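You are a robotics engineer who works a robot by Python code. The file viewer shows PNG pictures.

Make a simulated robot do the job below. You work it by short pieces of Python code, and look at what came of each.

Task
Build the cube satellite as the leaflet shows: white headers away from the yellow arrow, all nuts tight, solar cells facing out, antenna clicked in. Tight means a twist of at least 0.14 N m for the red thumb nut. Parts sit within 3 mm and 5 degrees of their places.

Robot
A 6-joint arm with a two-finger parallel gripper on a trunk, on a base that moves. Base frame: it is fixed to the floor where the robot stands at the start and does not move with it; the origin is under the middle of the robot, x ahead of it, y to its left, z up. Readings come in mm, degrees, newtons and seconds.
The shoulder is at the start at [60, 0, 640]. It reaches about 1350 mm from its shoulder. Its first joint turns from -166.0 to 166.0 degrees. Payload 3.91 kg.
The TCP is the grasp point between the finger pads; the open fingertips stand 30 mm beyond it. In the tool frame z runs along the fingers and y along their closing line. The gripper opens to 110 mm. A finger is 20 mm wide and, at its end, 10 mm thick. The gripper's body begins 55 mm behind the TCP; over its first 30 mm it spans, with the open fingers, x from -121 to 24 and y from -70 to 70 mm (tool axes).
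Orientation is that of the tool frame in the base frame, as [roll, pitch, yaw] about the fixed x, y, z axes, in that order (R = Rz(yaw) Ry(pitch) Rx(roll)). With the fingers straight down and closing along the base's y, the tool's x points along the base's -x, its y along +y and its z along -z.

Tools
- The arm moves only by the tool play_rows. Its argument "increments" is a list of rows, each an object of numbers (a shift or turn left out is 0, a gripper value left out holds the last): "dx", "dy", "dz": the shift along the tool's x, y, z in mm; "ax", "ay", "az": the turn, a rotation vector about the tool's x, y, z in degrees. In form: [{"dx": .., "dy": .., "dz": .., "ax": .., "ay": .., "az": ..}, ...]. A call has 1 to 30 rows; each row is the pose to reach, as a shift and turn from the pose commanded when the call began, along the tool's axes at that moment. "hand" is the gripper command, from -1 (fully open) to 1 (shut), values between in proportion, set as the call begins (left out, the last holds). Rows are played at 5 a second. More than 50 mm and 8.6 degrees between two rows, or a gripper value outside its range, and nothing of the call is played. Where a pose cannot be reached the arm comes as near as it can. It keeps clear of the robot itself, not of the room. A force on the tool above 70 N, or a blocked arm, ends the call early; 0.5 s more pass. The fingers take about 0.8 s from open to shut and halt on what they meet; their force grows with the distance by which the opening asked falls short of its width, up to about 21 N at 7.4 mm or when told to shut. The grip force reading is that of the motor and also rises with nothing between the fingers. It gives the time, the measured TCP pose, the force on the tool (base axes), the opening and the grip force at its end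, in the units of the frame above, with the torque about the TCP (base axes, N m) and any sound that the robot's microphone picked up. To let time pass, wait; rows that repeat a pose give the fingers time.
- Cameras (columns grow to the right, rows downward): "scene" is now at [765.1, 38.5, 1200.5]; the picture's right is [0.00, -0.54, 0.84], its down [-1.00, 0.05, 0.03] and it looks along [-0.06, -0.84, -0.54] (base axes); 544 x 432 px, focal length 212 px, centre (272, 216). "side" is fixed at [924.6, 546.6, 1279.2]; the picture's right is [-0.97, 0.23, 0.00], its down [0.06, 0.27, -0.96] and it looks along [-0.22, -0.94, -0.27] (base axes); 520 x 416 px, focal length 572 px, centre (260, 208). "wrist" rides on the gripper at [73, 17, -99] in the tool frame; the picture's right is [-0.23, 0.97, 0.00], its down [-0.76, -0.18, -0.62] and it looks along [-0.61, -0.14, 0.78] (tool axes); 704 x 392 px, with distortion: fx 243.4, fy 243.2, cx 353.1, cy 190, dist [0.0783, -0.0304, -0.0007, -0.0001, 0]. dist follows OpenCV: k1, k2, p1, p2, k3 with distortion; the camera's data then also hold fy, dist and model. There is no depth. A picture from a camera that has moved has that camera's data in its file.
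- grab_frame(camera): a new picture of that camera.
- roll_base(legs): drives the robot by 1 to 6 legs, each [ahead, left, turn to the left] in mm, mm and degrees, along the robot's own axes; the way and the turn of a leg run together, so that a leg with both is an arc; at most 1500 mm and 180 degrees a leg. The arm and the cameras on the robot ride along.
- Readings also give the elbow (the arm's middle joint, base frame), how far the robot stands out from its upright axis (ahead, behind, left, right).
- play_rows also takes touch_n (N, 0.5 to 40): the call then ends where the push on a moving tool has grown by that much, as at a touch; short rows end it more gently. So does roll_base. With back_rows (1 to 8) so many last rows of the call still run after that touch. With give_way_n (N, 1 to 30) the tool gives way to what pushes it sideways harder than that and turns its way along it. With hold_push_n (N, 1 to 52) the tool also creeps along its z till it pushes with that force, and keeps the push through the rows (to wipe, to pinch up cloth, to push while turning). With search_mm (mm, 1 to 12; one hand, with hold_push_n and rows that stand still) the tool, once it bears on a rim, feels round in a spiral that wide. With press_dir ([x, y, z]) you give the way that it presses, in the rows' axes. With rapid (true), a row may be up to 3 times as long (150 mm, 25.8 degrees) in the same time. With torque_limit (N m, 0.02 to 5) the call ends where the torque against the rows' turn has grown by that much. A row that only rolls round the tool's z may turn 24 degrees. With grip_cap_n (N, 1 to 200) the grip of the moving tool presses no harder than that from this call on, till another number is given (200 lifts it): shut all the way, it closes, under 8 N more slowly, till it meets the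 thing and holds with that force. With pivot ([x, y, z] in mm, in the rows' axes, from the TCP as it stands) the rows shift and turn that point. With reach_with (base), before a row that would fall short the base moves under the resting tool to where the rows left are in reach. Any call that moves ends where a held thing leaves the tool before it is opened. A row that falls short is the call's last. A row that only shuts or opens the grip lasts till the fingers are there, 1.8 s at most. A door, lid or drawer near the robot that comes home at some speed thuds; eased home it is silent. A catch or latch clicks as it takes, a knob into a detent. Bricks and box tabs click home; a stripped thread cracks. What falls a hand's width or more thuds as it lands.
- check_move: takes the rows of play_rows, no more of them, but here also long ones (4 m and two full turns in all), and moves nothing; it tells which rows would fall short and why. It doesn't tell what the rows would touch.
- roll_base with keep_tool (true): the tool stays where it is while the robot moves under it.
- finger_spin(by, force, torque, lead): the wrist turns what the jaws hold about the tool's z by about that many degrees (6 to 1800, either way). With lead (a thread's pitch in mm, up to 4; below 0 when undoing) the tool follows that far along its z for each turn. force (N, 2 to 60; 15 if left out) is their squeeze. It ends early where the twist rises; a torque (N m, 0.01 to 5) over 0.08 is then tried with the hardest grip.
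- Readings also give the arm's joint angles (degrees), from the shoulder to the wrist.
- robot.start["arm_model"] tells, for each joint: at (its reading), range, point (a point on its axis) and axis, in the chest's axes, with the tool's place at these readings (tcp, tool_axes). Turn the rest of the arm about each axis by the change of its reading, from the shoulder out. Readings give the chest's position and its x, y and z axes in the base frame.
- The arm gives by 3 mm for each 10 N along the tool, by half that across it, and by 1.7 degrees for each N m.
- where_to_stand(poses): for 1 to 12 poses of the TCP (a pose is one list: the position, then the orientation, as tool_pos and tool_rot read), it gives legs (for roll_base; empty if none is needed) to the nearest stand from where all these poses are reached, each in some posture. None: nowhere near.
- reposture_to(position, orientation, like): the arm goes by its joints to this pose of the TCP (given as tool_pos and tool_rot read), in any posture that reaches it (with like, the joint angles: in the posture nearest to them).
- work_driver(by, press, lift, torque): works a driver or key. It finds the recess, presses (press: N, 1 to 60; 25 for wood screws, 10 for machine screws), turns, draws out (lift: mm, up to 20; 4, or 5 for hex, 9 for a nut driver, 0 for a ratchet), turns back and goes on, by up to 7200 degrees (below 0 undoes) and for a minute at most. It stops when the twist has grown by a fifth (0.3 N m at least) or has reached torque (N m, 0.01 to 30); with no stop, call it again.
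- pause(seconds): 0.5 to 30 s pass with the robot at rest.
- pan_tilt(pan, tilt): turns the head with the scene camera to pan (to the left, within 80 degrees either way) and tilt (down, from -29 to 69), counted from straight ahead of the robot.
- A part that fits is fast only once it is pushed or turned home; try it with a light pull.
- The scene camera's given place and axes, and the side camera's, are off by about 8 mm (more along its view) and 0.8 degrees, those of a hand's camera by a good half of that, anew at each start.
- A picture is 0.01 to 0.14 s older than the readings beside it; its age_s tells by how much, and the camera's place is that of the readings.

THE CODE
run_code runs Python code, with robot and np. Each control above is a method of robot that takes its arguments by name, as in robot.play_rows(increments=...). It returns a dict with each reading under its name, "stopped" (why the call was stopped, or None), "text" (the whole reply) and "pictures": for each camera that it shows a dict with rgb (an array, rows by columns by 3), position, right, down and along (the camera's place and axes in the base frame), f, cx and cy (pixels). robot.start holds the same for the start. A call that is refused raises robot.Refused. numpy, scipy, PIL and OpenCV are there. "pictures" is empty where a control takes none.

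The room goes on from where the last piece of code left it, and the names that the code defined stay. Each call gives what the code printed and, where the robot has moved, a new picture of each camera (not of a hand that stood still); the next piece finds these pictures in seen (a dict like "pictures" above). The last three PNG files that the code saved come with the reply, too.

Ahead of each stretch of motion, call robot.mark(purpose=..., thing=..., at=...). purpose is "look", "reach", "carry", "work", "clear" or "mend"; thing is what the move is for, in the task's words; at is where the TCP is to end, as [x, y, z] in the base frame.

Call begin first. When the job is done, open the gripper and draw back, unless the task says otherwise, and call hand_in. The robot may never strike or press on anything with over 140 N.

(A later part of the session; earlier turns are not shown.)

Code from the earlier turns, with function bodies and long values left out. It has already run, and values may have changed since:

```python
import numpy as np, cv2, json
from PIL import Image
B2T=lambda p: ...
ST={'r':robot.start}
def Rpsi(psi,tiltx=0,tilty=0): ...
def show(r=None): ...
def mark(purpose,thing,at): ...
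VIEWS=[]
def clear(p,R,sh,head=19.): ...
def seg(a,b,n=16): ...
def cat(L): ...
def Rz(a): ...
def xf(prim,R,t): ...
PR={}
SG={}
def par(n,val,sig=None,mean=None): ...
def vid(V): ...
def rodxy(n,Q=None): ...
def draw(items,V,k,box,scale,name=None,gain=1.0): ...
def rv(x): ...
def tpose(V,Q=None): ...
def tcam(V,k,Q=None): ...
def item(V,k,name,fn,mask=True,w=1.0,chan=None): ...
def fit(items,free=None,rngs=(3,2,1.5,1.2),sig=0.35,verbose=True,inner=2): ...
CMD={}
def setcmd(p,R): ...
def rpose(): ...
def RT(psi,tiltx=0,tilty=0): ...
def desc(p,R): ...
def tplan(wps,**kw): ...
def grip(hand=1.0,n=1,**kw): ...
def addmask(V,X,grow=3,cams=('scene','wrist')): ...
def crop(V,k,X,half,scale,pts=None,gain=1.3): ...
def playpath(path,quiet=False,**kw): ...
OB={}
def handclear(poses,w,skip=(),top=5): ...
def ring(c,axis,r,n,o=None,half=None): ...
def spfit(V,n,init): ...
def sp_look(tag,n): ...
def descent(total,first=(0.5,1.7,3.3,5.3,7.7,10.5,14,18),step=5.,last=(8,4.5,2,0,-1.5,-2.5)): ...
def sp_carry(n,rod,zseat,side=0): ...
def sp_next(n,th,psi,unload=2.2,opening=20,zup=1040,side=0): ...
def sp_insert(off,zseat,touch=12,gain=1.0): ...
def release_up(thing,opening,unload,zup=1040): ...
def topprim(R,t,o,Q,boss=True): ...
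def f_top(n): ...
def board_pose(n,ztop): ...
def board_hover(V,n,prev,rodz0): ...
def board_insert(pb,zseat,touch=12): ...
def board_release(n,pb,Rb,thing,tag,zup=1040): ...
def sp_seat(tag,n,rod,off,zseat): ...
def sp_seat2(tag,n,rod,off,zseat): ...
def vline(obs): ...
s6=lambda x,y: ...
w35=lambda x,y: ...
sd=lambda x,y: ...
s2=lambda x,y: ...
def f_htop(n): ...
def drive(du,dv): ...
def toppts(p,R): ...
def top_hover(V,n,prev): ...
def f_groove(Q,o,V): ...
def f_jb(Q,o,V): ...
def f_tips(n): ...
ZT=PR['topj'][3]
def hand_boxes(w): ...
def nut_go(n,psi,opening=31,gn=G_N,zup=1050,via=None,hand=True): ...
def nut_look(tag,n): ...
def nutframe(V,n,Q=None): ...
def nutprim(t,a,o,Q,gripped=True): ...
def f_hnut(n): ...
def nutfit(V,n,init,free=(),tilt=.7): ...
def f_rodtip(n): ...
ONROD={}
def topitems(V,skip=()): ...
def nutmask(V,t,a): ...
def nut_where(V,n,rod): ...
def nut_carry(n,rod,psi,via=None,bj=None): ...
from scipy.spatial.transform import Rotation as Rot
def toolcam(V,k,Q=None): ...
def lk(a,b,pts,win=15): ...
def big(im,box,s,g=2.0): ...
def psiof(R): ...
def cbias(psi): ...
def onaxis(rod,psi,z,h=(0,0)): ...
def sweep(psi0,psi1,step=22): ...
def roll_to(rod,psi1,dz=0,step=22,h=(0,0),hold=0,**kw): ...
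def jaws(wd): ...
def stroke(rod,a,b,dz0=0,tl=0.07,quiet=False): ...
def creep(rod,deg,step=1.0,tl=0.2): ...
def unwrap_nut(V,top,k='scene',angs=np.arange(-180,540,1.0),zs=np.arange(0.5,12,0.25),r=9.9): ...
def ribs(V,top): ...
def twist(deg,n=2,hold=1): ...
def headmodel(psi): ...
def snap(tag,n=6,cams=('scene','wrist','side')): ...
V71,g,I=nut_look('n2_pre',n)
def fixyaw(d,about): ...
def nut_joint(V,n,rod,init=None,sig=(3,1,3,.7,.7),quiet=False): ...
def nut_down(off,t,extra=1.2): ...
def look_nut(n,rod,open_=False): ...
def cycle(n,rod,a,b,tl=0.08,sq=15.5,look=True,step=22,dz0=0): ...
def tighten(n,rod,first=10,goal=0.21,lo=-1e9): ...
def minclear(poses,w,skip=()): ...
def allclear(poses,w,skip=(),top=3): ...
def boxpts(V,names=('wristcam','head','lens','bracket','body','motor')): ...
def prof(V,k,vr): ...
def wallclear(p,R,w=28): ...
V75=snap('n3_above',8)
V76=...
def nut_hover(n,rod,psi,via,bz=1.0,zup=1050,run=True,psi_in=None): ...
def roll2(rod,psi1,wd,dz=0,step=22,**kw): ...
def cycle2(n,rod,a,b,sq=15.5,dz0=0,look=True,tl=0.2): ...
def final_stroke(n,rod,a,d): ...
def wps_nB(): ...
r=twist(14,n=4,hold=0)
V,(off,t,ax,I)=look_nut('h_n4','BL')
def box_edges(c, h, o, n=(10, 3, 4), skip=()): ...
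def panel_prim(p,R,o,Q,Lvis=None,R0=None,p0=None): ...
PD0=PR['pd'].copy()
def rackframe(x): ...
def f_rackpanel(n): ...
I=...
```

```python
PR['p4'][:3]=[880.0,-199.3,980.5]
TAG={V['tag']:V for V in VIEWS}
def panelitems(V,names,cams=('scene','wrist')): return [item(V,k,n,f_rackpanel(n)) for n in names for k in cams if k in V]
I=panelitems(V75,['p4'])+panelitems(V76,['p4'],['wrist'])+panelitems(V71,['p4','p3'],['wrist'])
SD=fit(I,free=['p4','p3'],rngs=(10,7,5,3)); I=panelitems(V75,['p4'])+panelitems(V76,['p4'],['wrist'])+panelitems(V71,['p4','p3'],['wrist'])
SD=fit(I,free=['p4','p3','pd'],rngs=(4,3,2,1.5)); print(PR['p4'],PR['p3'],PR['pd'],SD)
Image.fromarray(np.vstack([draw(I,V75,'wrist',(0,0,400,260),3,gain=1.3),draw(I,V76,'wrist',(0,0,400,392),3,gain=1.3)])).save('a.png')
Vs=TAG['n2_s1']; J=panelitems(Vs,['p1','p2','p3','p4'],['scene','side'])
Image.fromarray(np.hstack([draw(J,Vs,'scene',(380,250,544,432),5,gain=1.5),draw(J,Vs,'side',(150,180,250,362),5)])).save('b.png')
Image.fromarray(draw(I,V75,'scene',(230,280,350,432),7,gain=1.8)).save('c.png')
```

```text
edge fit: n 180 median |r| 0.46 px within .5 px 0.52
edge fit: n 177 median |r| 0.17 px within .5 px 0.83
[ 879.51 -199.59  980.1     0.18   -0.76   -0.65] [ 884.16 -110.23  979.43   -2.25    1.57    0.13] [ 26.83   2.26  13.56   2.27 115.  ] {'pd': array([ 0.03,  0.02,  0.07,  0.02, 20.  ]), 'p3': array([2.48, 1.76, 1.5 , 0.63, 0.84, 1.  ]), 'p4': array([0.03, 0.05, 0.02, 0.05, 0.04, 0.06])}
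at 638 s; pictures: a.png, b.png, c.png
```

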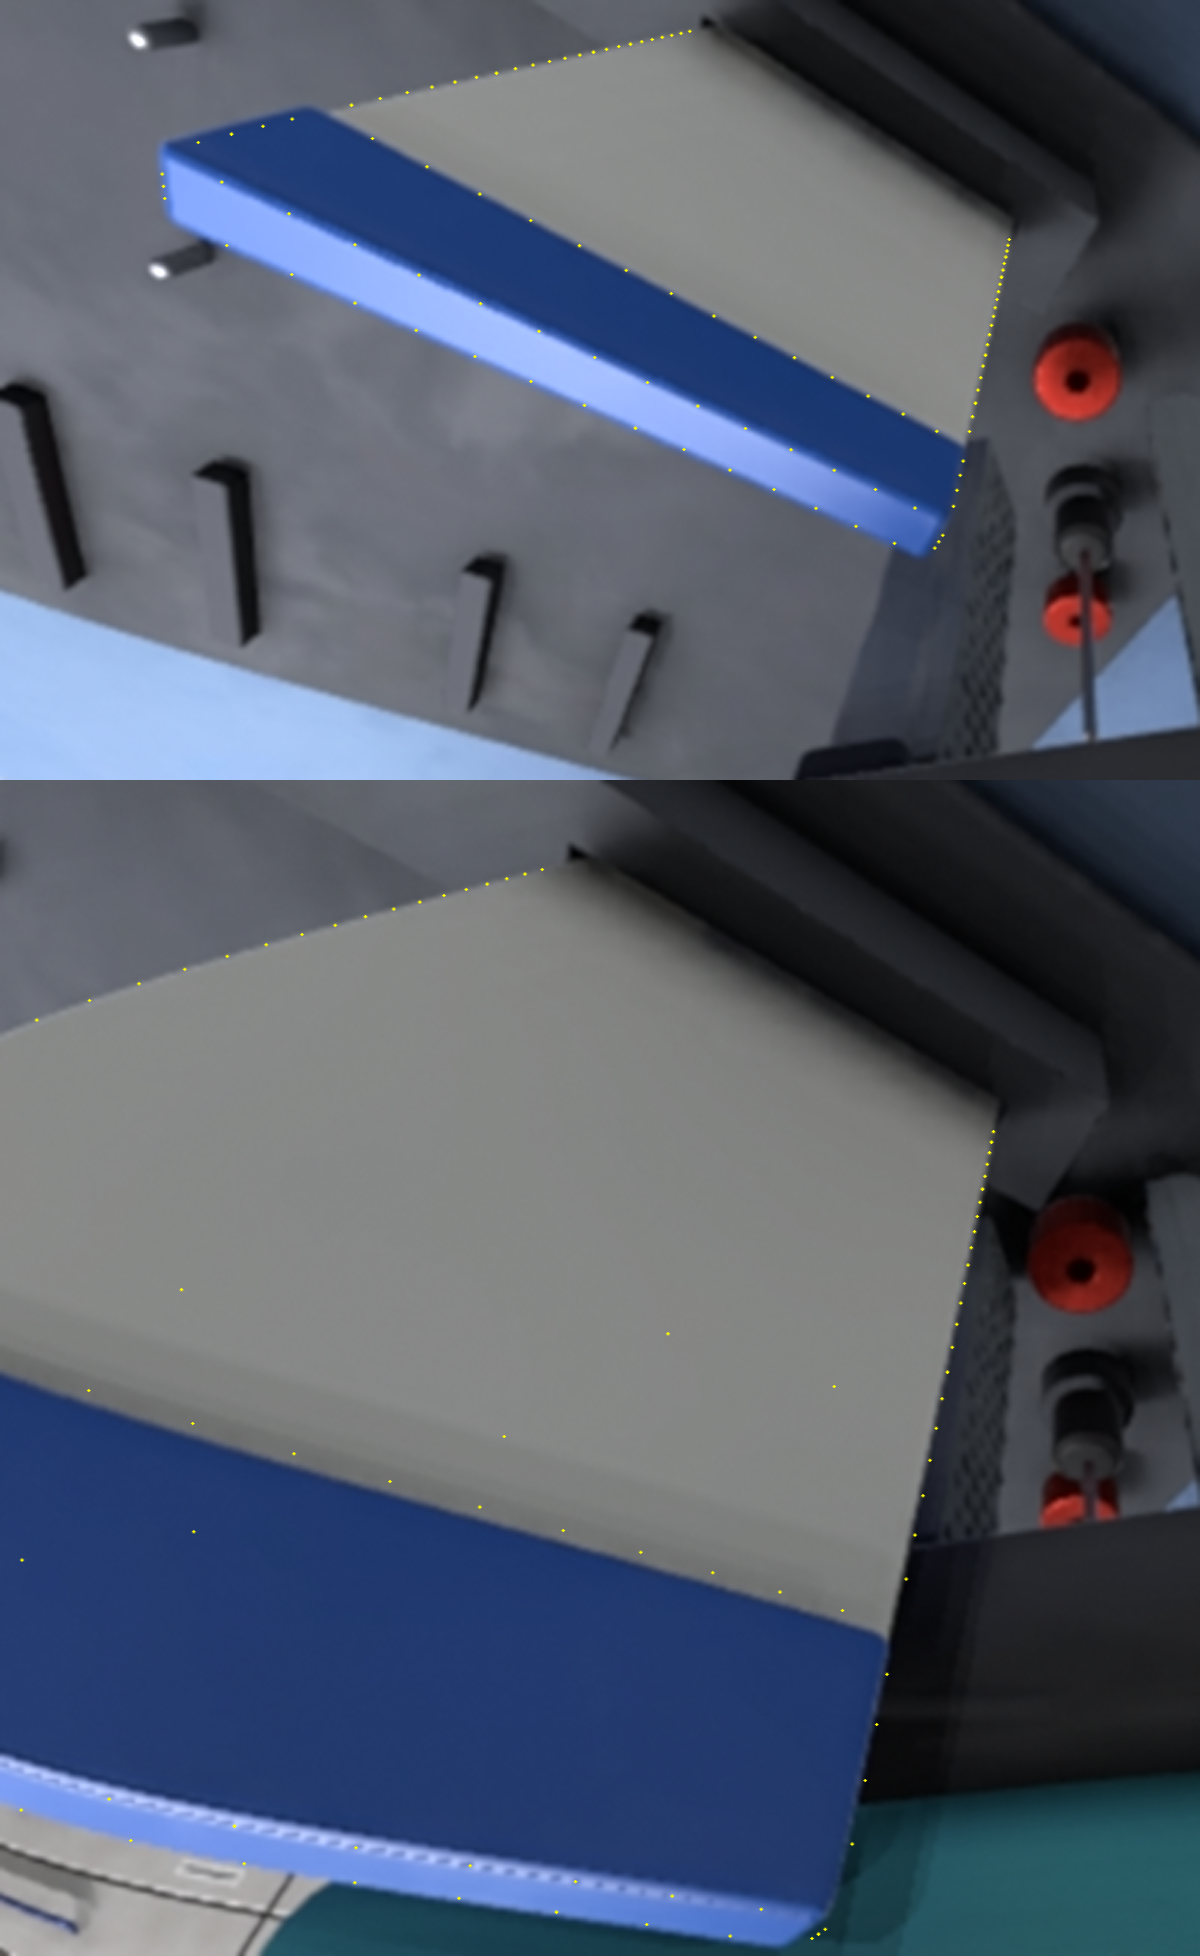

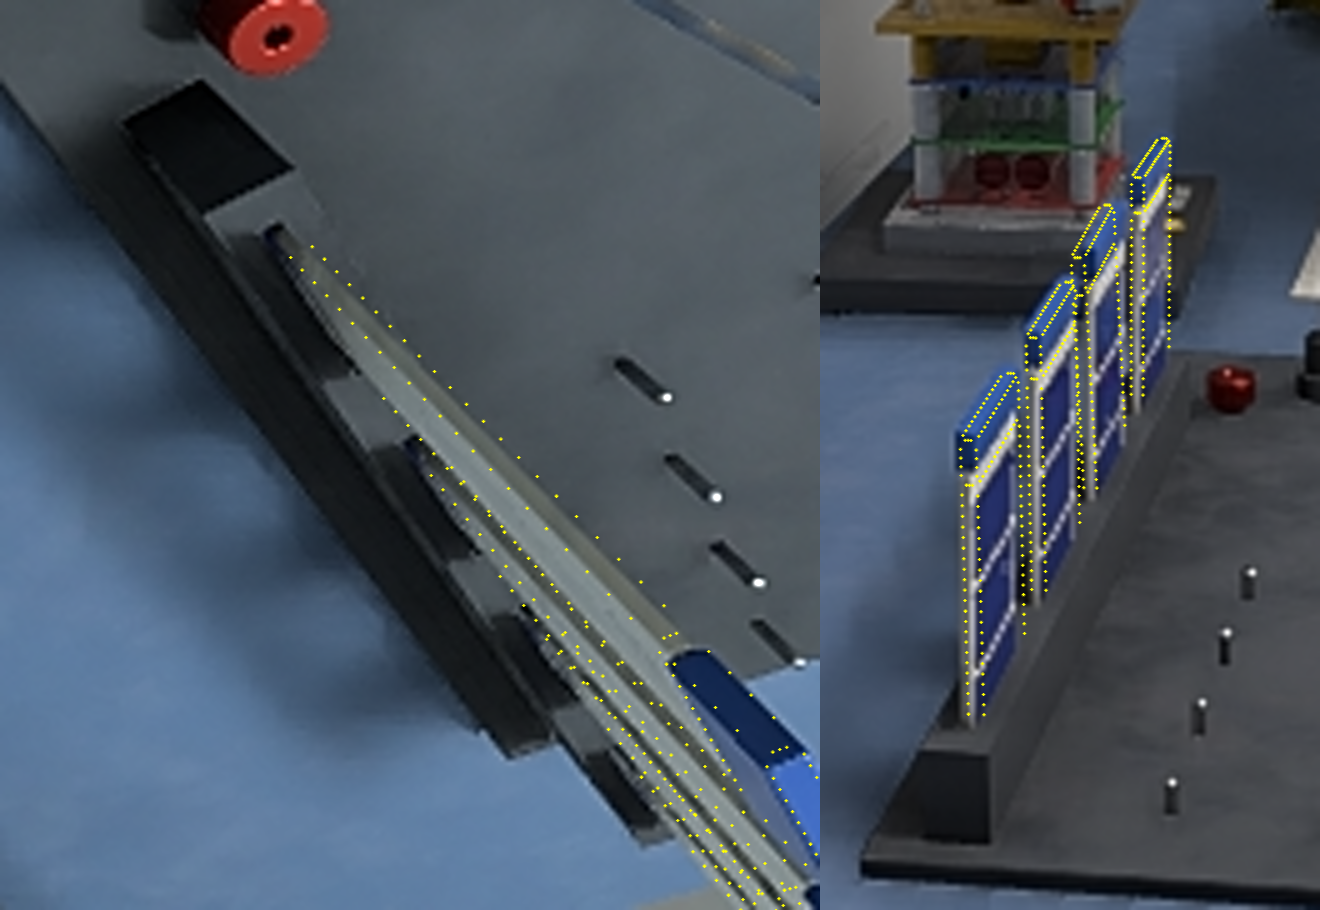

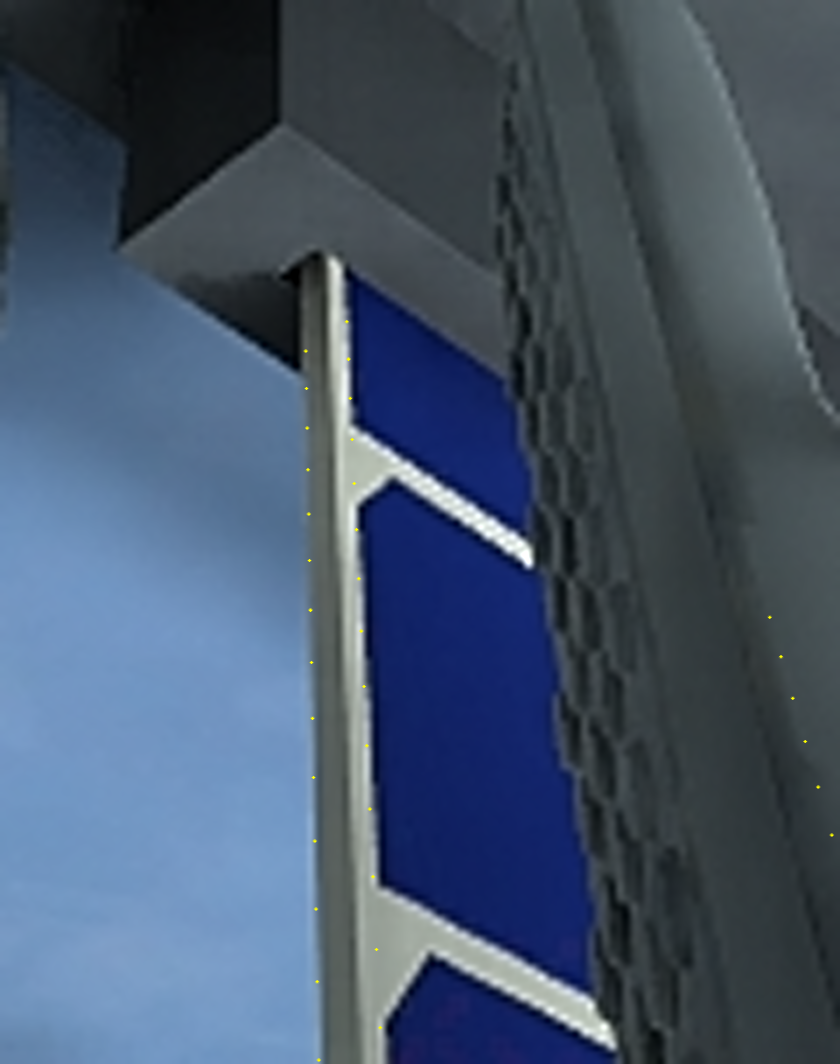

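```python
par('pd',[27,2.3,13.2,1.5,117],[.3,.3,.6,.2,20]); PD0=PR['pd'].copy()
for n,v in zip(['p1','p2','p3'],[56.5,-28.8,-114.3]): par(n,[880.5,v,980.1,0,0,0],[3,3,1,1,1,1])
par('p4',[879.5,-199.6,980.1,0.1,-0.8,-0.3],[3,3,1,1,1,1])
mark('clear','red thumb nut',CMD['p']+[0,0,40])
r=jaws(28); e=Rot.from_matrix(rpose()[1]@CMD['R'].T).as_rotvec(degrees=True); print(e)
setcmd(CMD['p'],rv(np.clip(e-[0.1,0.1,-0.15],-.6,.6)*[.7,.7,1])@CMD['R'])
G_P=18.3; BP=np.array([-0.3,0.2,0.5])
def panel_go(n,psi,via,zup=1054,opening=24,run=True):
    pg=PR[n][:3]+[0,0,G_P]; Rg=RT(psi); p0,R0=CMD['p'].copy(),CMD['R'].copy()
    wps=[([p0[0],p0[1],zup],R0)]+via+[(pg+[0,0,52]-BP,Rg),(pg-BP,Rg)]
    path=tplan(wps,v=40,blend=16,vend=4); print(len(path),handclear(path,28,skip=[n,'topj','nutBL','rodBL'],top=6))
    if not run: return path
    mark('reach','solar panel',pg)
    return playpath(path+[path[-1]]*2)
r=panel_go('p4',180,[])
V85=snap('p1_pre',8); I=panelitems(V85,['p4']); 
ims=[draw(I,V85,'scene',(150,130,390,432),3,gain=1.5),draw(I,V85,'wrist',(240,0,480,302),3,gain=1.5)]; Image.fromarray(np.hstack(ims)).save('a.png')
```

```text
[0.35 0.36 0.43]
15 wall/body 20.8, wall/wrist 33.9, wall/head 36.6, nutFL/finger 36.7, nutFL/tip 37.0, wall/flange 38.7
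t 642.8 uvz [ 880.97 -199.87  998.4 ] psi 179.60 lean [ 0.1 -0.1] F [ 0.03 -0.09 -0.3 ] M [ 0.01 -0.02 -0.05] w 28.0 g 0.1 stopped None
   read-cmd [ 1.17 -0.07  0.5 ] [-0.1 -0.1 -0.4] mean F [0.05 0.04 0.01]
at 643 s; pictures: scene, wrist, side, a.png
```

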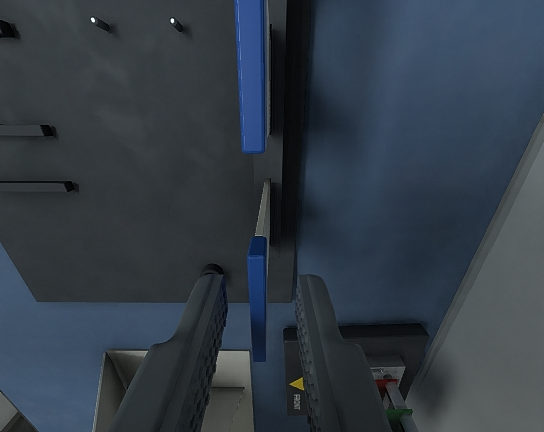

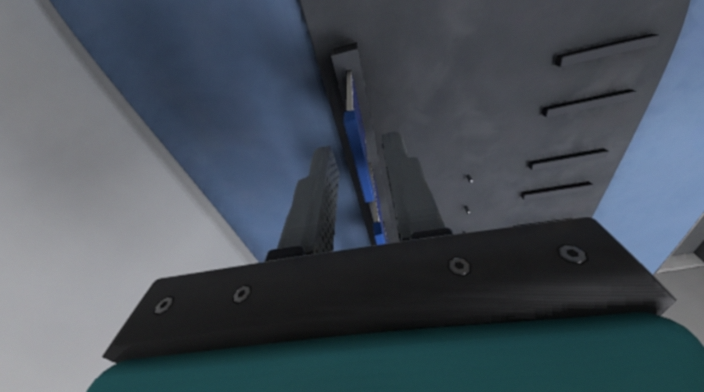

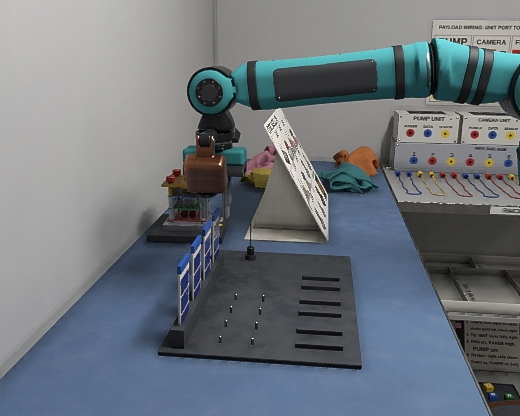

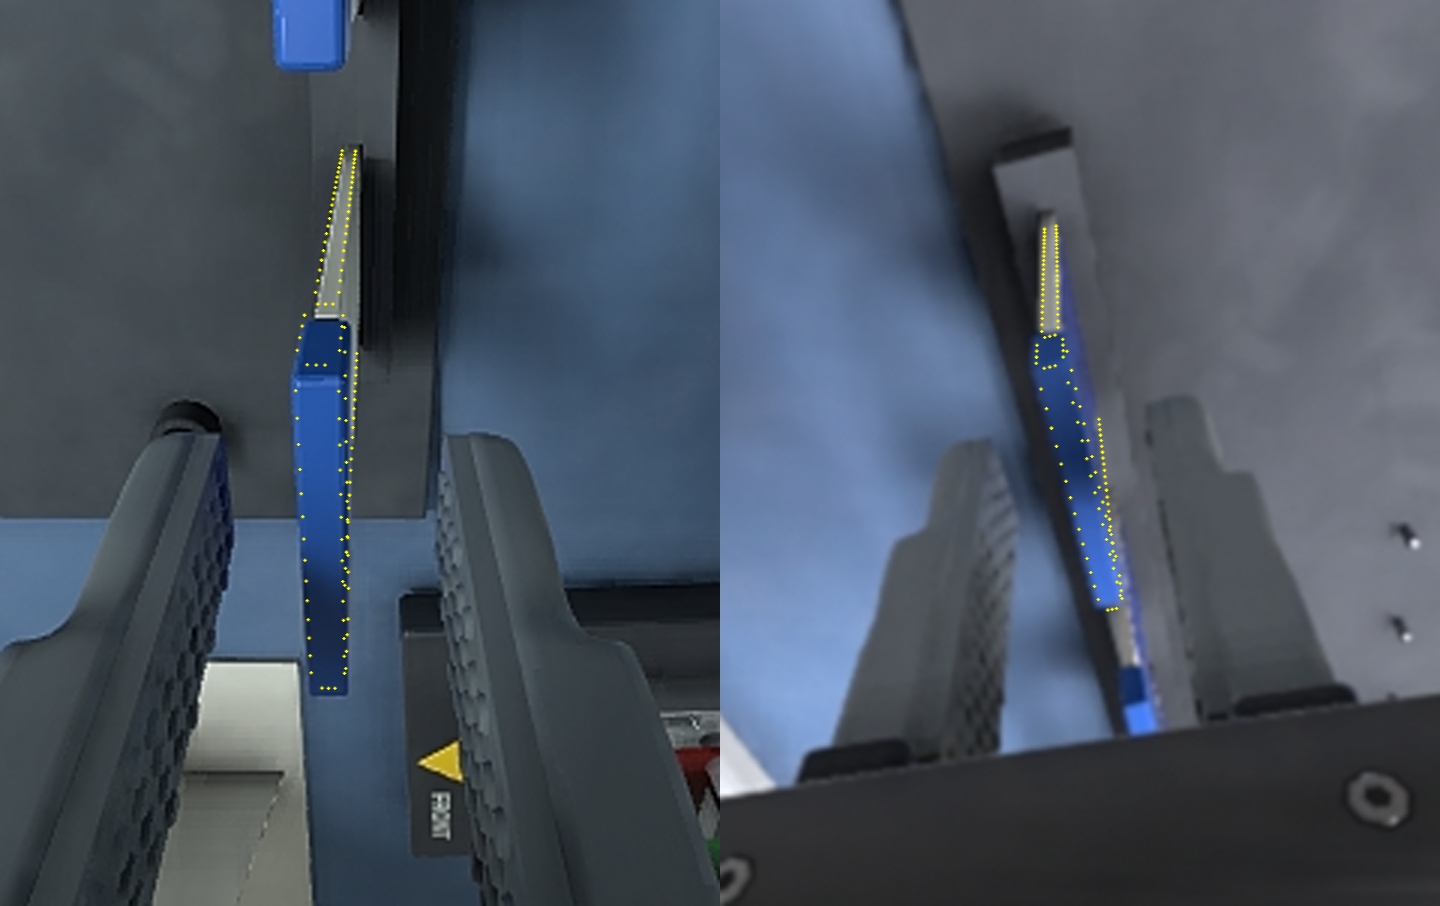

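```python
def hframe(V,n,Q=None):
    Q=Q or PR; p,R=tpose(V,Q); h=Q[n]; return p+R@h[:3], R@rv(h[3:6])
def f_hpanel(n,V0,Lvis=None):
    p0,R0=hframe(V0,n)
    def f(Q,o,V):
        p,R=hframe(V,n,Q); return panel_prim(p,R,o,Q,Lvis=Lvis,R0=R0,p0=p0)
    return f
def hitems(V,n,Lvis=None): return [item(V,k,'held'+n,f_hpanel(n,V,Lvis)) for k in ('scene','wrist')]
def hpanel_fit(V,n,init,Lvis=None,free=(),sig=(3,2,3,1.5,2,1.5),rngs=((6,4,3),(2.5,2,1.5,1.2))):
    par(n,init,list(sig))
    for i,rg in enumerate(rngs):
        I=hitems(V,n,Lvis); SD=fit(I,free=[n]+(list(free) if i else []),rngs=rg,verbose=(i==len(rngs)-1))
    print('panel in hand',PR[n],'+-',SD[n]); 
    if free: print({k:(PR[k],SD[k]) for k in free})
    return I
def hview(V,I,name='a.png',b1=(210,150,330,380),b2=(300,20,420,250),s=5):
    Image.fromarray(np.hstack([draw(I,V,'scene',b1,s,gain=1.5),draw(I,V,'wrist',b2,s,gain=1.5)])).save(name)
p,R=tpose(V85); pp,Rp=rackframe(PR['p4']); h0=np.r_[R.T@(pp-p),0,0,0]; print(h0)
I=hpanel_fit(V85,'h_p1',h0+[1,0,-1,0,0,0],Lvis=88,free=['pd']); hview(V85,I)
```

```text
[-1.48  0.98 17.36  0.    0.    0.  ]
edge fit: n 242 median |r| 0.27 px within .5 px 0.75
panel in hand [-0.26  0.9  17.16  0.87  0.23  0.65] +- [0.06 0.02 0.08 0.04 0.18 0.05]
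{'pd': (array([ 26.94,   2.92,  12.1 ,   1.93, 117.  ]), array([ 0.08,  0.02,  0.19,  0.02, 20.  ]))}
at 643 s; pictures: a.png
```

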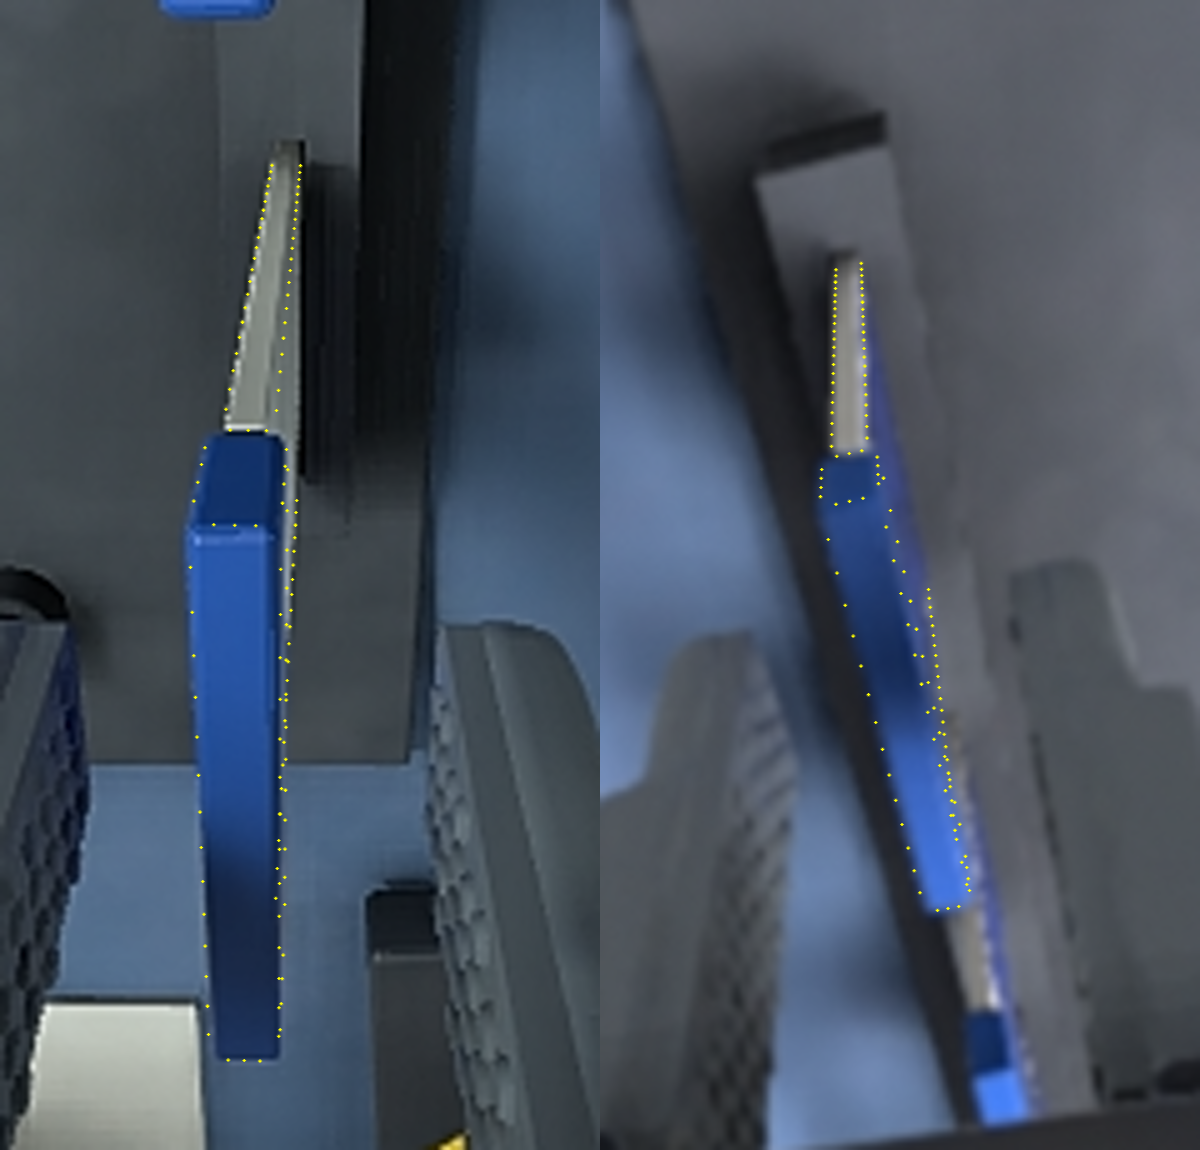

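```python
par('pd',[27,2.95,12,1.7,117],[.2,.2,.3,.2,20]); PD0=PR['pd'].copy()
r=grip(1.0)
V86=snap('p1_grip',6); I=hpanel_fit(V86,'h_p1',[-0.3,0.2,17.2,0,0,0],Lvis=88)
def slotxy(s):
    T=PR['topj']; k={'back':0,'left':90,'front':180,'right':270}[s]; return T[:2]+(Rz(T[2]+k)@[47.35,0,0])[:2]
print({s:slotxy(s) for s in('back','left','front','right')},PR['td'])
p0,R0=CMD['p'].copy(),CMD['R'].copy()
mark('carry','solar panel',[*slotxy('front'),1012])
path=[(p0+[0,0,d],R0) for d in (3,9,18,32,52,76,100,122,138,146,149)]
r=playpath(path+[path[-1]])
V87=snap('p1_up',8); I=hpanel_fit(V87,'h_p1',PR['h_p1'],Lvis=88); hview(V87,hitems(V87,'h_p1'),b1=(210,130,330,380),b2=(300,20,420,270),s=4)
```

```text
t 643.4 uvz [ 880.66 -200.19  997.8 ] psi 179.60 lean [ 0.1 -0. ] F [-0.51  0.56  0.7 ] M [ 0.02 -0.03  0.02] w 5.0 g 21.2 stopped None
   read-cmd [ 0.86 -0.39 -0.1 ] [-0.  -0.1 -0.4] mean F [ 0.27 -0.    0.53]
edge fit: n 137 median |r| 0.34 px within .5 px 0.67
panel in hand [-0.45  0.21 16.76  0.53 -0.53  0.19] +- [0.08 0.04 0.11 0.05 0.15 0.05]
{'back': array([1034.15, -446.42]), 'left': array([ 984.74, -401.23]), 'front': array([ 939.55, -450.64]), 'right': array([ 988.96, -495.83])} [53.83  3.01 44.52 50.16 28.36 11.87 11.99  4.22]
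t 646.0 uvz [ 881.02 -198.8  1147.4 ] psi 179.60 lean [ 0.1 -0.1] F [ 0.54 -0.34  0.  ] M [-0.01  0.01 -0.01] w 4.9 g 21.2 stopped None
   read-cmd [1.22 1.   0.5 ] [-0.1 -0.1 -0.4] mean F None
edge fit: n 139 median |r| 0.38 px within .5 px 0.63
panel in hand [-0.41  0.31 16.8   0.15  0.51  0.38] +- [0.08 0.04 0.11 0.06 0.18 0.06]
at 646 s; pictures: scene, wrist, side, a.png
```

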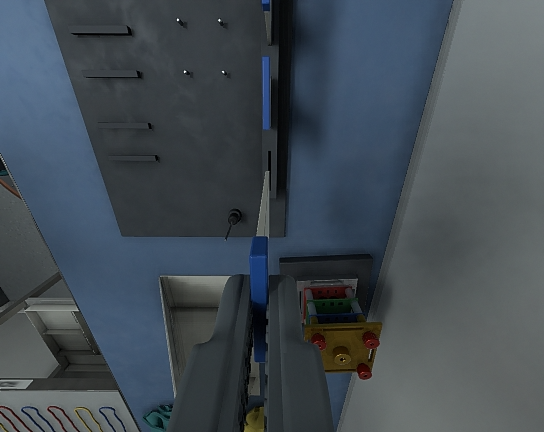

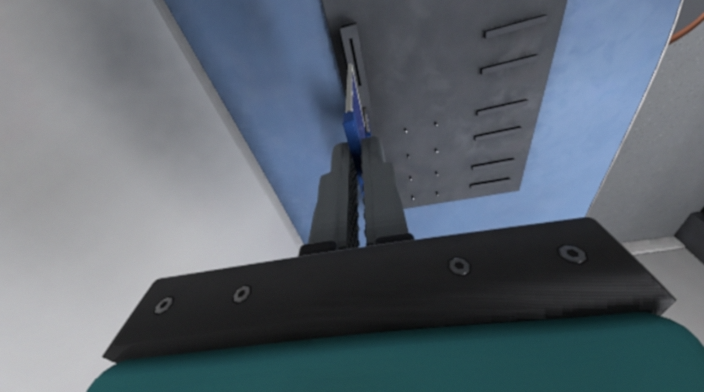

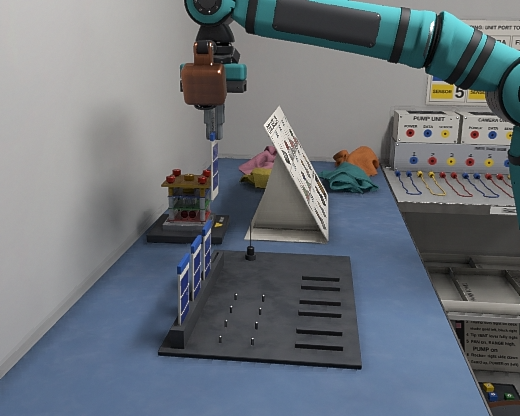

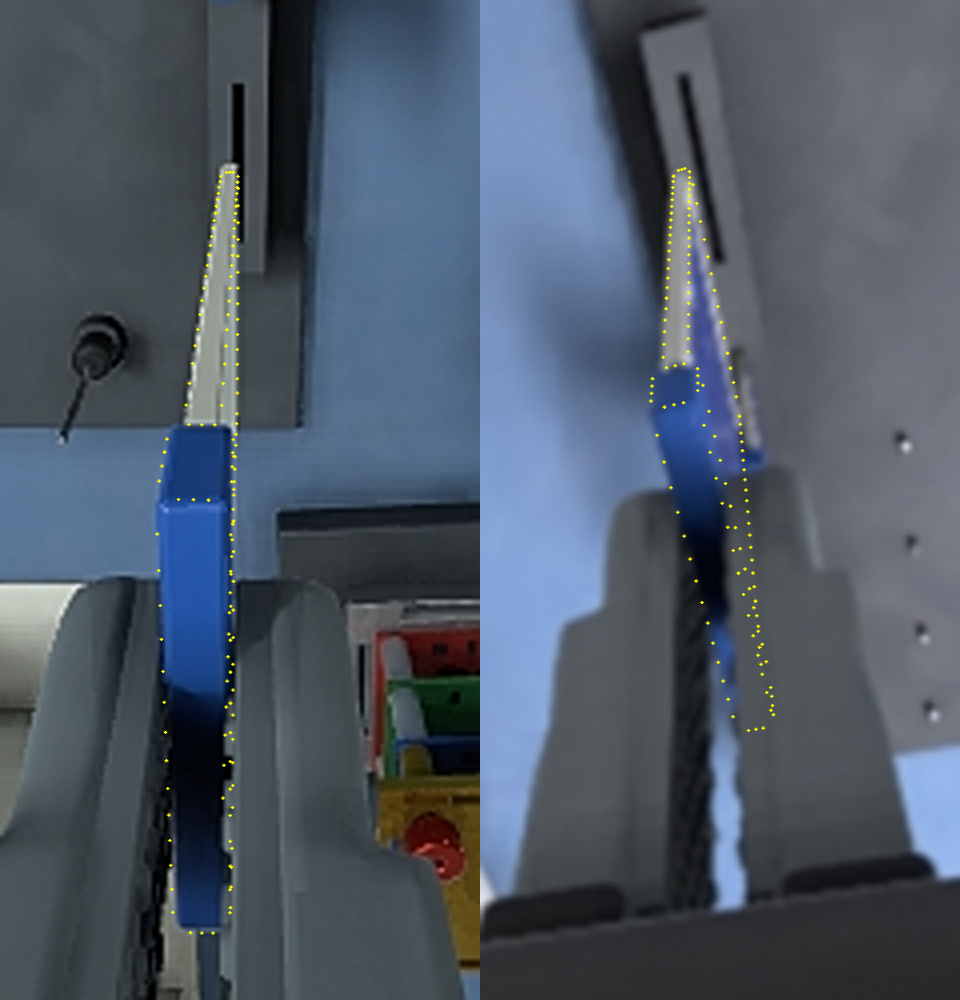

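```python
I=hitems(V87,'h_p1'); Is=[item(V87,'side','heldside',f_hpanel('h_p1',V87))]
p,R=hframe(V87,'h_p1')
Image.fromarray(np.hstack([crop(V87,'side',p+[0,0,-60],50,9,Is[0]['fn'](PR,tcam(V87,'side')['position'],V87)[0],1.0),crop(V87,'side',p+[0,0,-60],50,9,None,1.0)])).save('b.png')
par('h_p1',PR['h_p1'],[3,2,3,1.5,2,1.5]); SG['pd'][1][:]=[.05,.1,.2,.1,20]
SD=fit(I,free=['h_p1','pd'],rngs=(3,2.5,2,1.5)); print(PR['h_p1'],SD['h_p1'],PR['pd'],SD['pd'])
def botview(V,n,I,name='a.png',half=(16,14),scale=(21,24),extra=None):
    p,R=hframe(V,n); L=PR['pd'][4]; ims=[]
    for k,s,h,sc in zip(('scene','wrist'),(-1,1),half,scale):
        c=tcam(V,k); pts=[it['fn'](PR,c['position'],V)[0] for it in I if it['k']==k and it['V'] is V]
        ims.append(crop(V,k,p+R@[s*27,0,L],h,sc,np.vstack(pts),1.3))
    Image.fromarray(np.hstack(ims)).save(name)
botview(V87,'h_p1',I)
```

```text
edge fit: n 183 median |r| 0.32 px within .5 px 0.67
[-0.48  0.22 16.5   0.07 -0.05  0.47] [0.07 0.04 0.09 0.03 0.07 0.06] [ 26.99   2.79  12.15   1.76 119.34] [0.04 0.03 0.13 0.03 0.63]
at 646 s; pictures: b.png, a.png
```

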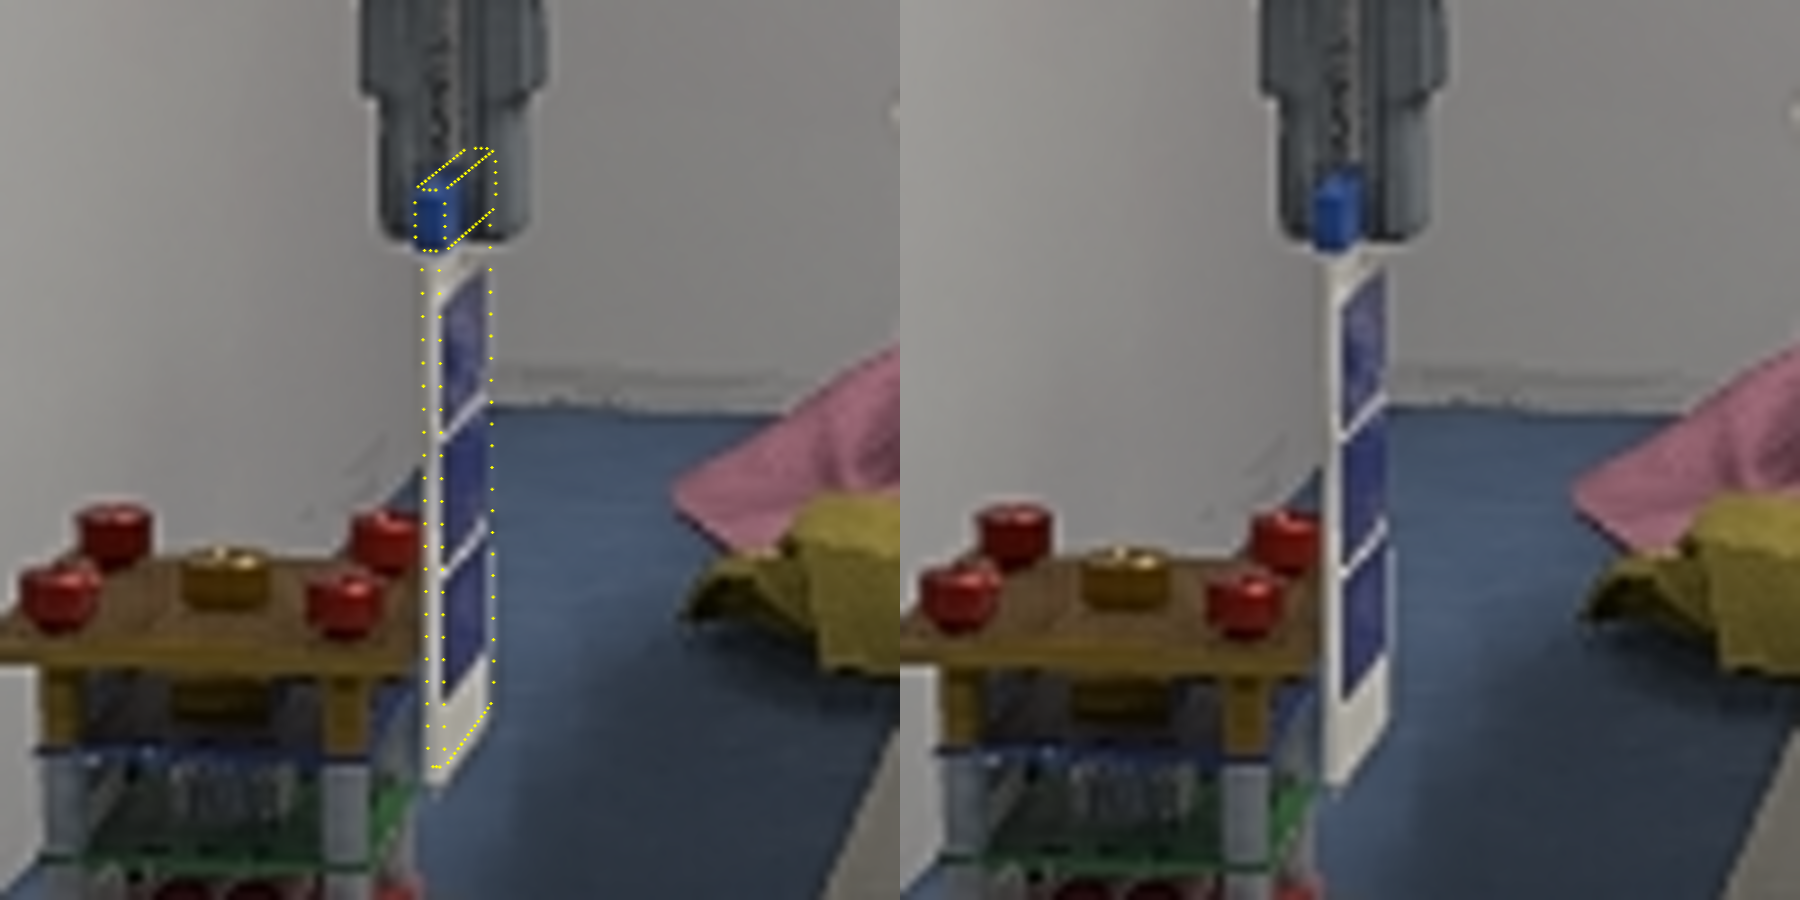

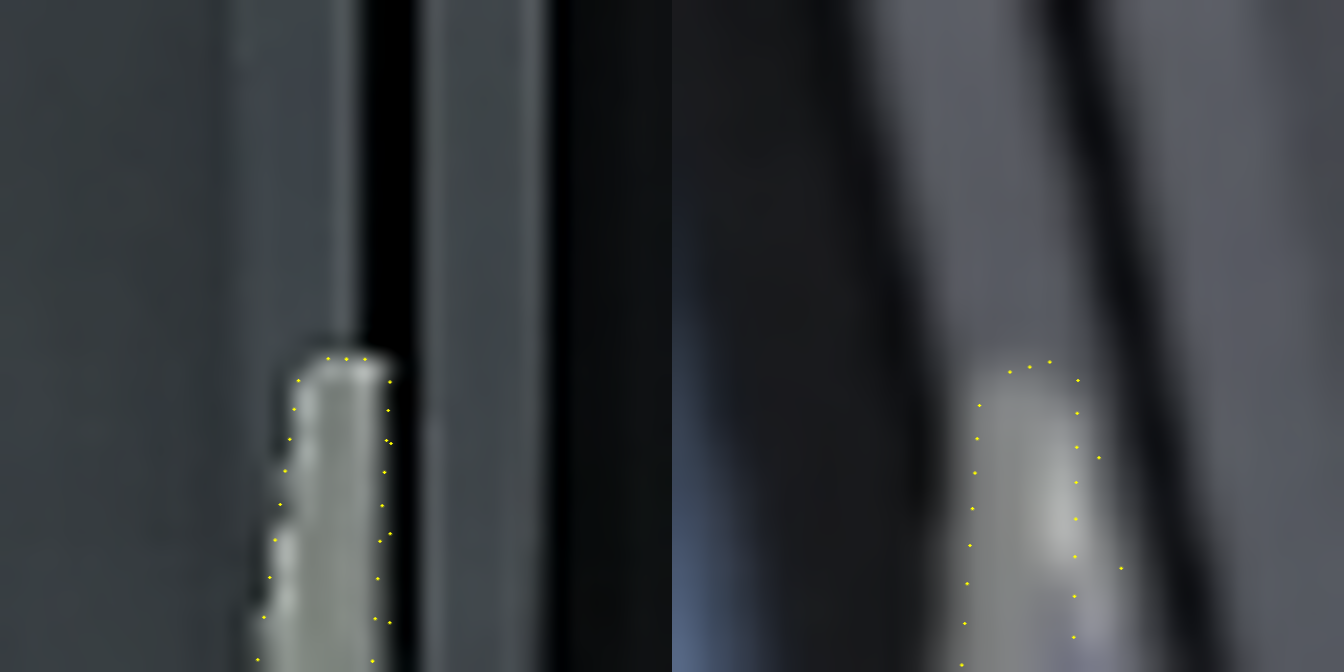

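```python
par('pd',[27,2.85,12.1,1.75,120],[.05,.05,.1,.05,.3]); PD0=PR['pd'].copy()
SLOTPSI={}
def slot_target(n,s,psi_nom,zbot,bias,dpsi=0.3):
    h=PR[n]; psi=psi_nom+h[5]+dpsi; R=RT(psi); b=h[:3]+rv(h[3:6])@[0,0,120]
    return np.array([*slotxy(s),zbot])-R@b-bias,R,psi
def panel_pts(p,R,h=(0,0,17)):
    return np.array([p+R@(np.array(h)+[x,0,z]) for x in (-27,0,27) for z in np.linspace(0,120,13)])
def panelclear(path,skip=()):
    best={}
    for p,R in path:
        for on,X in OB.items():
            if on in skip: continue
            q=np.abs((X-p)@R-[0,0,77])-[27,2,60]; d=(np.linalg.norm(np.maximum(q,0),axis=1)+np.minimum(q.max(1),0)).min(); best[on]=min(best.get(on,1e9),d)
    return ', '.join('%s %.1f'%x for x in sorted(best.items(),key=lambda x:x[1])[:5])
def slot_where(V,n,s,init=None):
    I=hpanel_fit(V,n,PR[n] if init is None else init,rngs=((4,3),(2.5,2,1.5)))
    for m in ONROD: nutmask(V,np.array([*rodxy(m),ONROD[m]]),np.array([0,0,-1.]))
    p,R=hframe(V,n); addmask(V,np.array([p+R@[x,y,z] for x in(-27,27) for y in(-3,3) for z in(0,min(120,p[2]-ZT))]),2)
    for m in INSLOT:
        c=slotxy(m); Rk=Rz(PR['topj'][2]+{'back':0,'left':90,'front':180,'right':270}[m]); addmask(V,np.array([[*c,ZT]+Rk@[x,y,z] for x in(-3.5,3.5) for y in(-28,28) for z in(0,INSLOT[m]-ZT)]),2)
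    J=[item(V,k,'topj',f_top('topj')) for k in ['scene','wrist']]+[item(V,k,'held_nut'+m,f_seated(m)) for k in ['scene','wrist'] for m in ONROD]
    fr=['nz_'+vid(V),'head_v'+vid(V)]; fit(J,free=fr[:1],rngs=(5,3,2),verbose=False); fit(I+J,free=fr+[n],rngs=(2,1.5,1.2))
    p,R=hframe(V,n); b=p+R@[0,0,120]; off=b-[*slotxy(s),ZT]; pt,Rt_=tpose(V)
    dyaw=(psiof(R)-PR['topj'][2]+45)%90-45
    print('tool',desc(pt,Rt_),'seen-cmd',pt-CMD['p'],'nz',PR['nz_'+vid(V)],'head',PR['head_v'+vid(V)]-SG['head_v'+vid(V)][0]); print('in hand',PR[n])
    print('panel foot - slot',off,'top - slot',p-[*slotxy(s),ZT],'yaw %.2f'%dyaw,'lean',np.degrees(R[:2,2]))
    return off,dyaw,I+J
NUTXY={'FR':[953.05,-486.48],'FL':[949.66,-414.68],'BR':[1024.7,-483.1],'BL':[1021.35,-411.4]}
def f_seated(m): return lambda Q,o,V:cat([ring(np.array([*NUTXY[m],995.3]),np.array([0,0,-1.]),9.77,16,o,(100,260)),ring(np.array([*NUTXY[m],995.7]),np.array([0,0,-1.]),2.79,10,o)])
INSLOT={}; OB.pop('p4')
ph,Rh,psi=slot_target('h_p1','front',182.56,999.5,np.array([0.8,0.3,0.3])); p0=CMD['p'].copy()
path=tplan([([ph[0],ph[1],p0[2]+2],Rh),(ph,Rh)],v=40,blend=8,vend=4)
print(len(path),handclear(path,6),'| panel',panelclear(path),clear(ph,Rpsi(psi),B2T(ST['r']['chest position'])))
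r=playpath(path+[path[-1]]*2)
V88=snap('p1_hover',8); off,dyaw,I=slot_where(V88,'h_p1','front'); botview(V88,'h_p1',I,half=(48,42),scale=(7,8))
```

```text
14 leaflet/finger 99.1, leaflet/tip 101.0, leaflet/body 101.5, wall/body 104.9, nutFR/tip 111.6 | panel nutFR 4.5, nutFL 5.5, rodFR 14.3, rodFL 14.7, topj 18.0 leaf  190 table  190 j4   55 j7 -113 err 0.0
t 649.2 uvz [ 939.11 -451.35 1137.3 ] psi -177.10 lean [0. 0.] F [-0.2   0.88 -0.8 ] M [ 0.    0.   -0.01] w 4.9 g 21.0 stopped None
   read-cmd [0.25 0.18 1.6 ] [ 0.   -0.   -0.43] mean F [-0.2   0.63 -0.9 ]
edge fit: n 183 median |r| 0.37 px within .5 px 0.64
panel in hand [-0.32  0.27 16.94  0.02 -0.14  0.21] +- [0.08 0.03 0.09 0.03 0.07 0.05]
edge fit: n 692 median |r| 0.20 px within .5 px 0.81
tool [ 939.39 -450.68 1136.15] psi -177.14 lean [-0.06  0.24] seen-cmd [0.53 0.84 0.45] nz [ 0.2   1.93  0.15  0.11  0.02 -0.02] head [ 0.49 -0.48  0.26 -0.18 -0.01  0.13]
in hand [-0.46  0.02 17.2   0.06  0.03  0.62]
panel foot - slot [-0.22  0.93 18.2 ] top - slot [ -0.21   0.49 138.2 ] yaw -0.32 lean [-0.01  0.21]
at 649 s; pictures: scene, wrist, side, a.png
```

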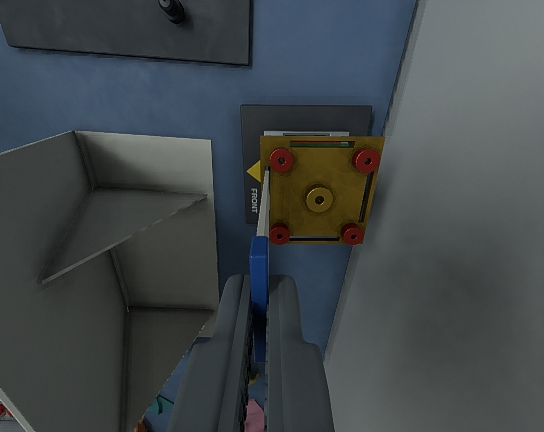

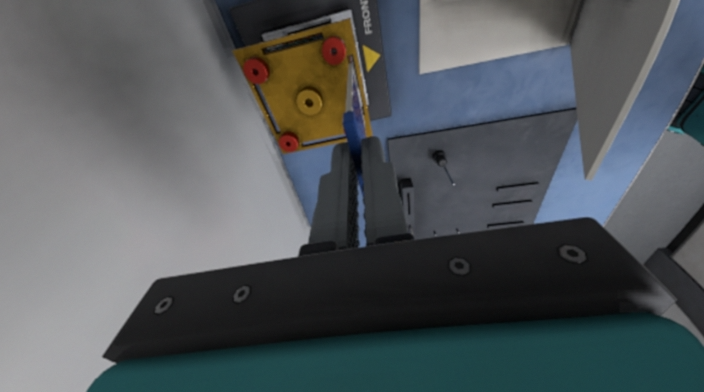

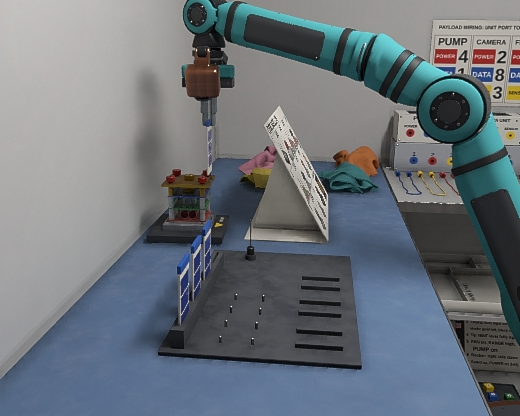

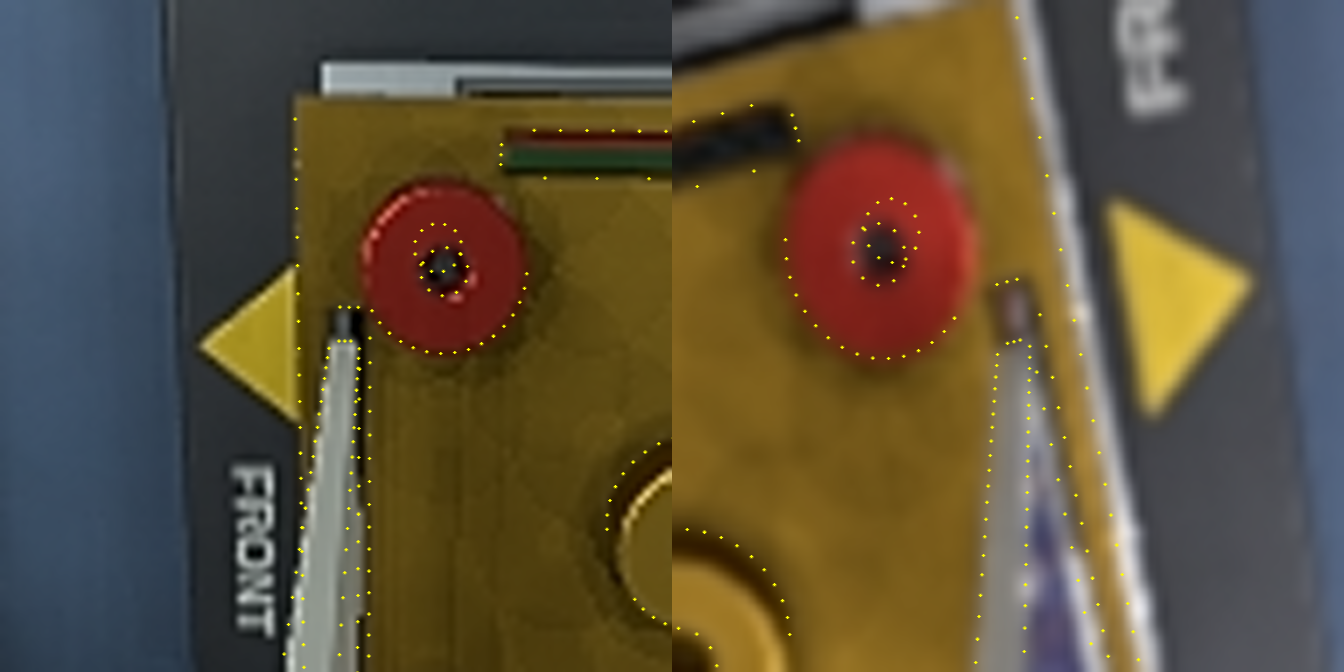

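```python
def panel_lower(off,dyaw,zend=2.0):
    p0,R0=CMD['p'].copy(),CMD['R'].copy(); c=np.array([-off[0],-off[1],0]); D=off[2]-zend
    R1=Rz(-dyaw)@R0 if abs(dyaw)>0.5 else R0
    ds=[0.8,3,6.5,10,13,D-1,D]; path=[(p0+c+[0,0,-d],R1) for d in ds]
    return playpath(path+[path[-1]],touch_n=3)
r=panel_lower(off,dyaw)
V89=snap('p1_low',8); off,dyaw,I=slot_where(V89,'h_p1','front'); botview(V89,'h_p1',I,half=(24,21),scale=(14,16))
```

```text
t 651.0 uvz [ 939.94 -452.22 1119.3 ] psi -177.10 lean [0. 0.] F [-0.25 -0.19  0.  ] M [-0.02 -0.03  0.  ] w 4.9 g 20.8 stopped None
   read-cmd [ 0.86  0.23 -0.2 ] [ 0.   -0.   -0.43] mean F None
edge fit: n 181 median |r| 0.34 px within .5 px 0.62
panel in hand [-0.27  0.33 16.99 -0.03 -0.07  0.21] +- [0.08 0.03 0.11 0.03 0.08 0.05]
edge fit: n 689 median |r| 0.20 px within .5 px 0.82
tool [ 939.64 -451.61 1119.16] psi -177.10 lean [-0.06  0.23] seen-cmd [ 0.55  0.85 -0.34] nz [ 0.08  1.48  0.2   0.1  -0.   -0.02] head [ 0.13 -0.39  0.28 -0.19  0.07  0.15]
in hand [-0.39  0.23 17.18  0.06  0.14  0.41]
panel foot - slot [-0.16 -0.34  1.24] top - slot [ -0.18  -0.52 121.24] yaw -0.07 lean [0.01 0.09]
at 651 s; pictures: scene, wrist, side, a.png
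```

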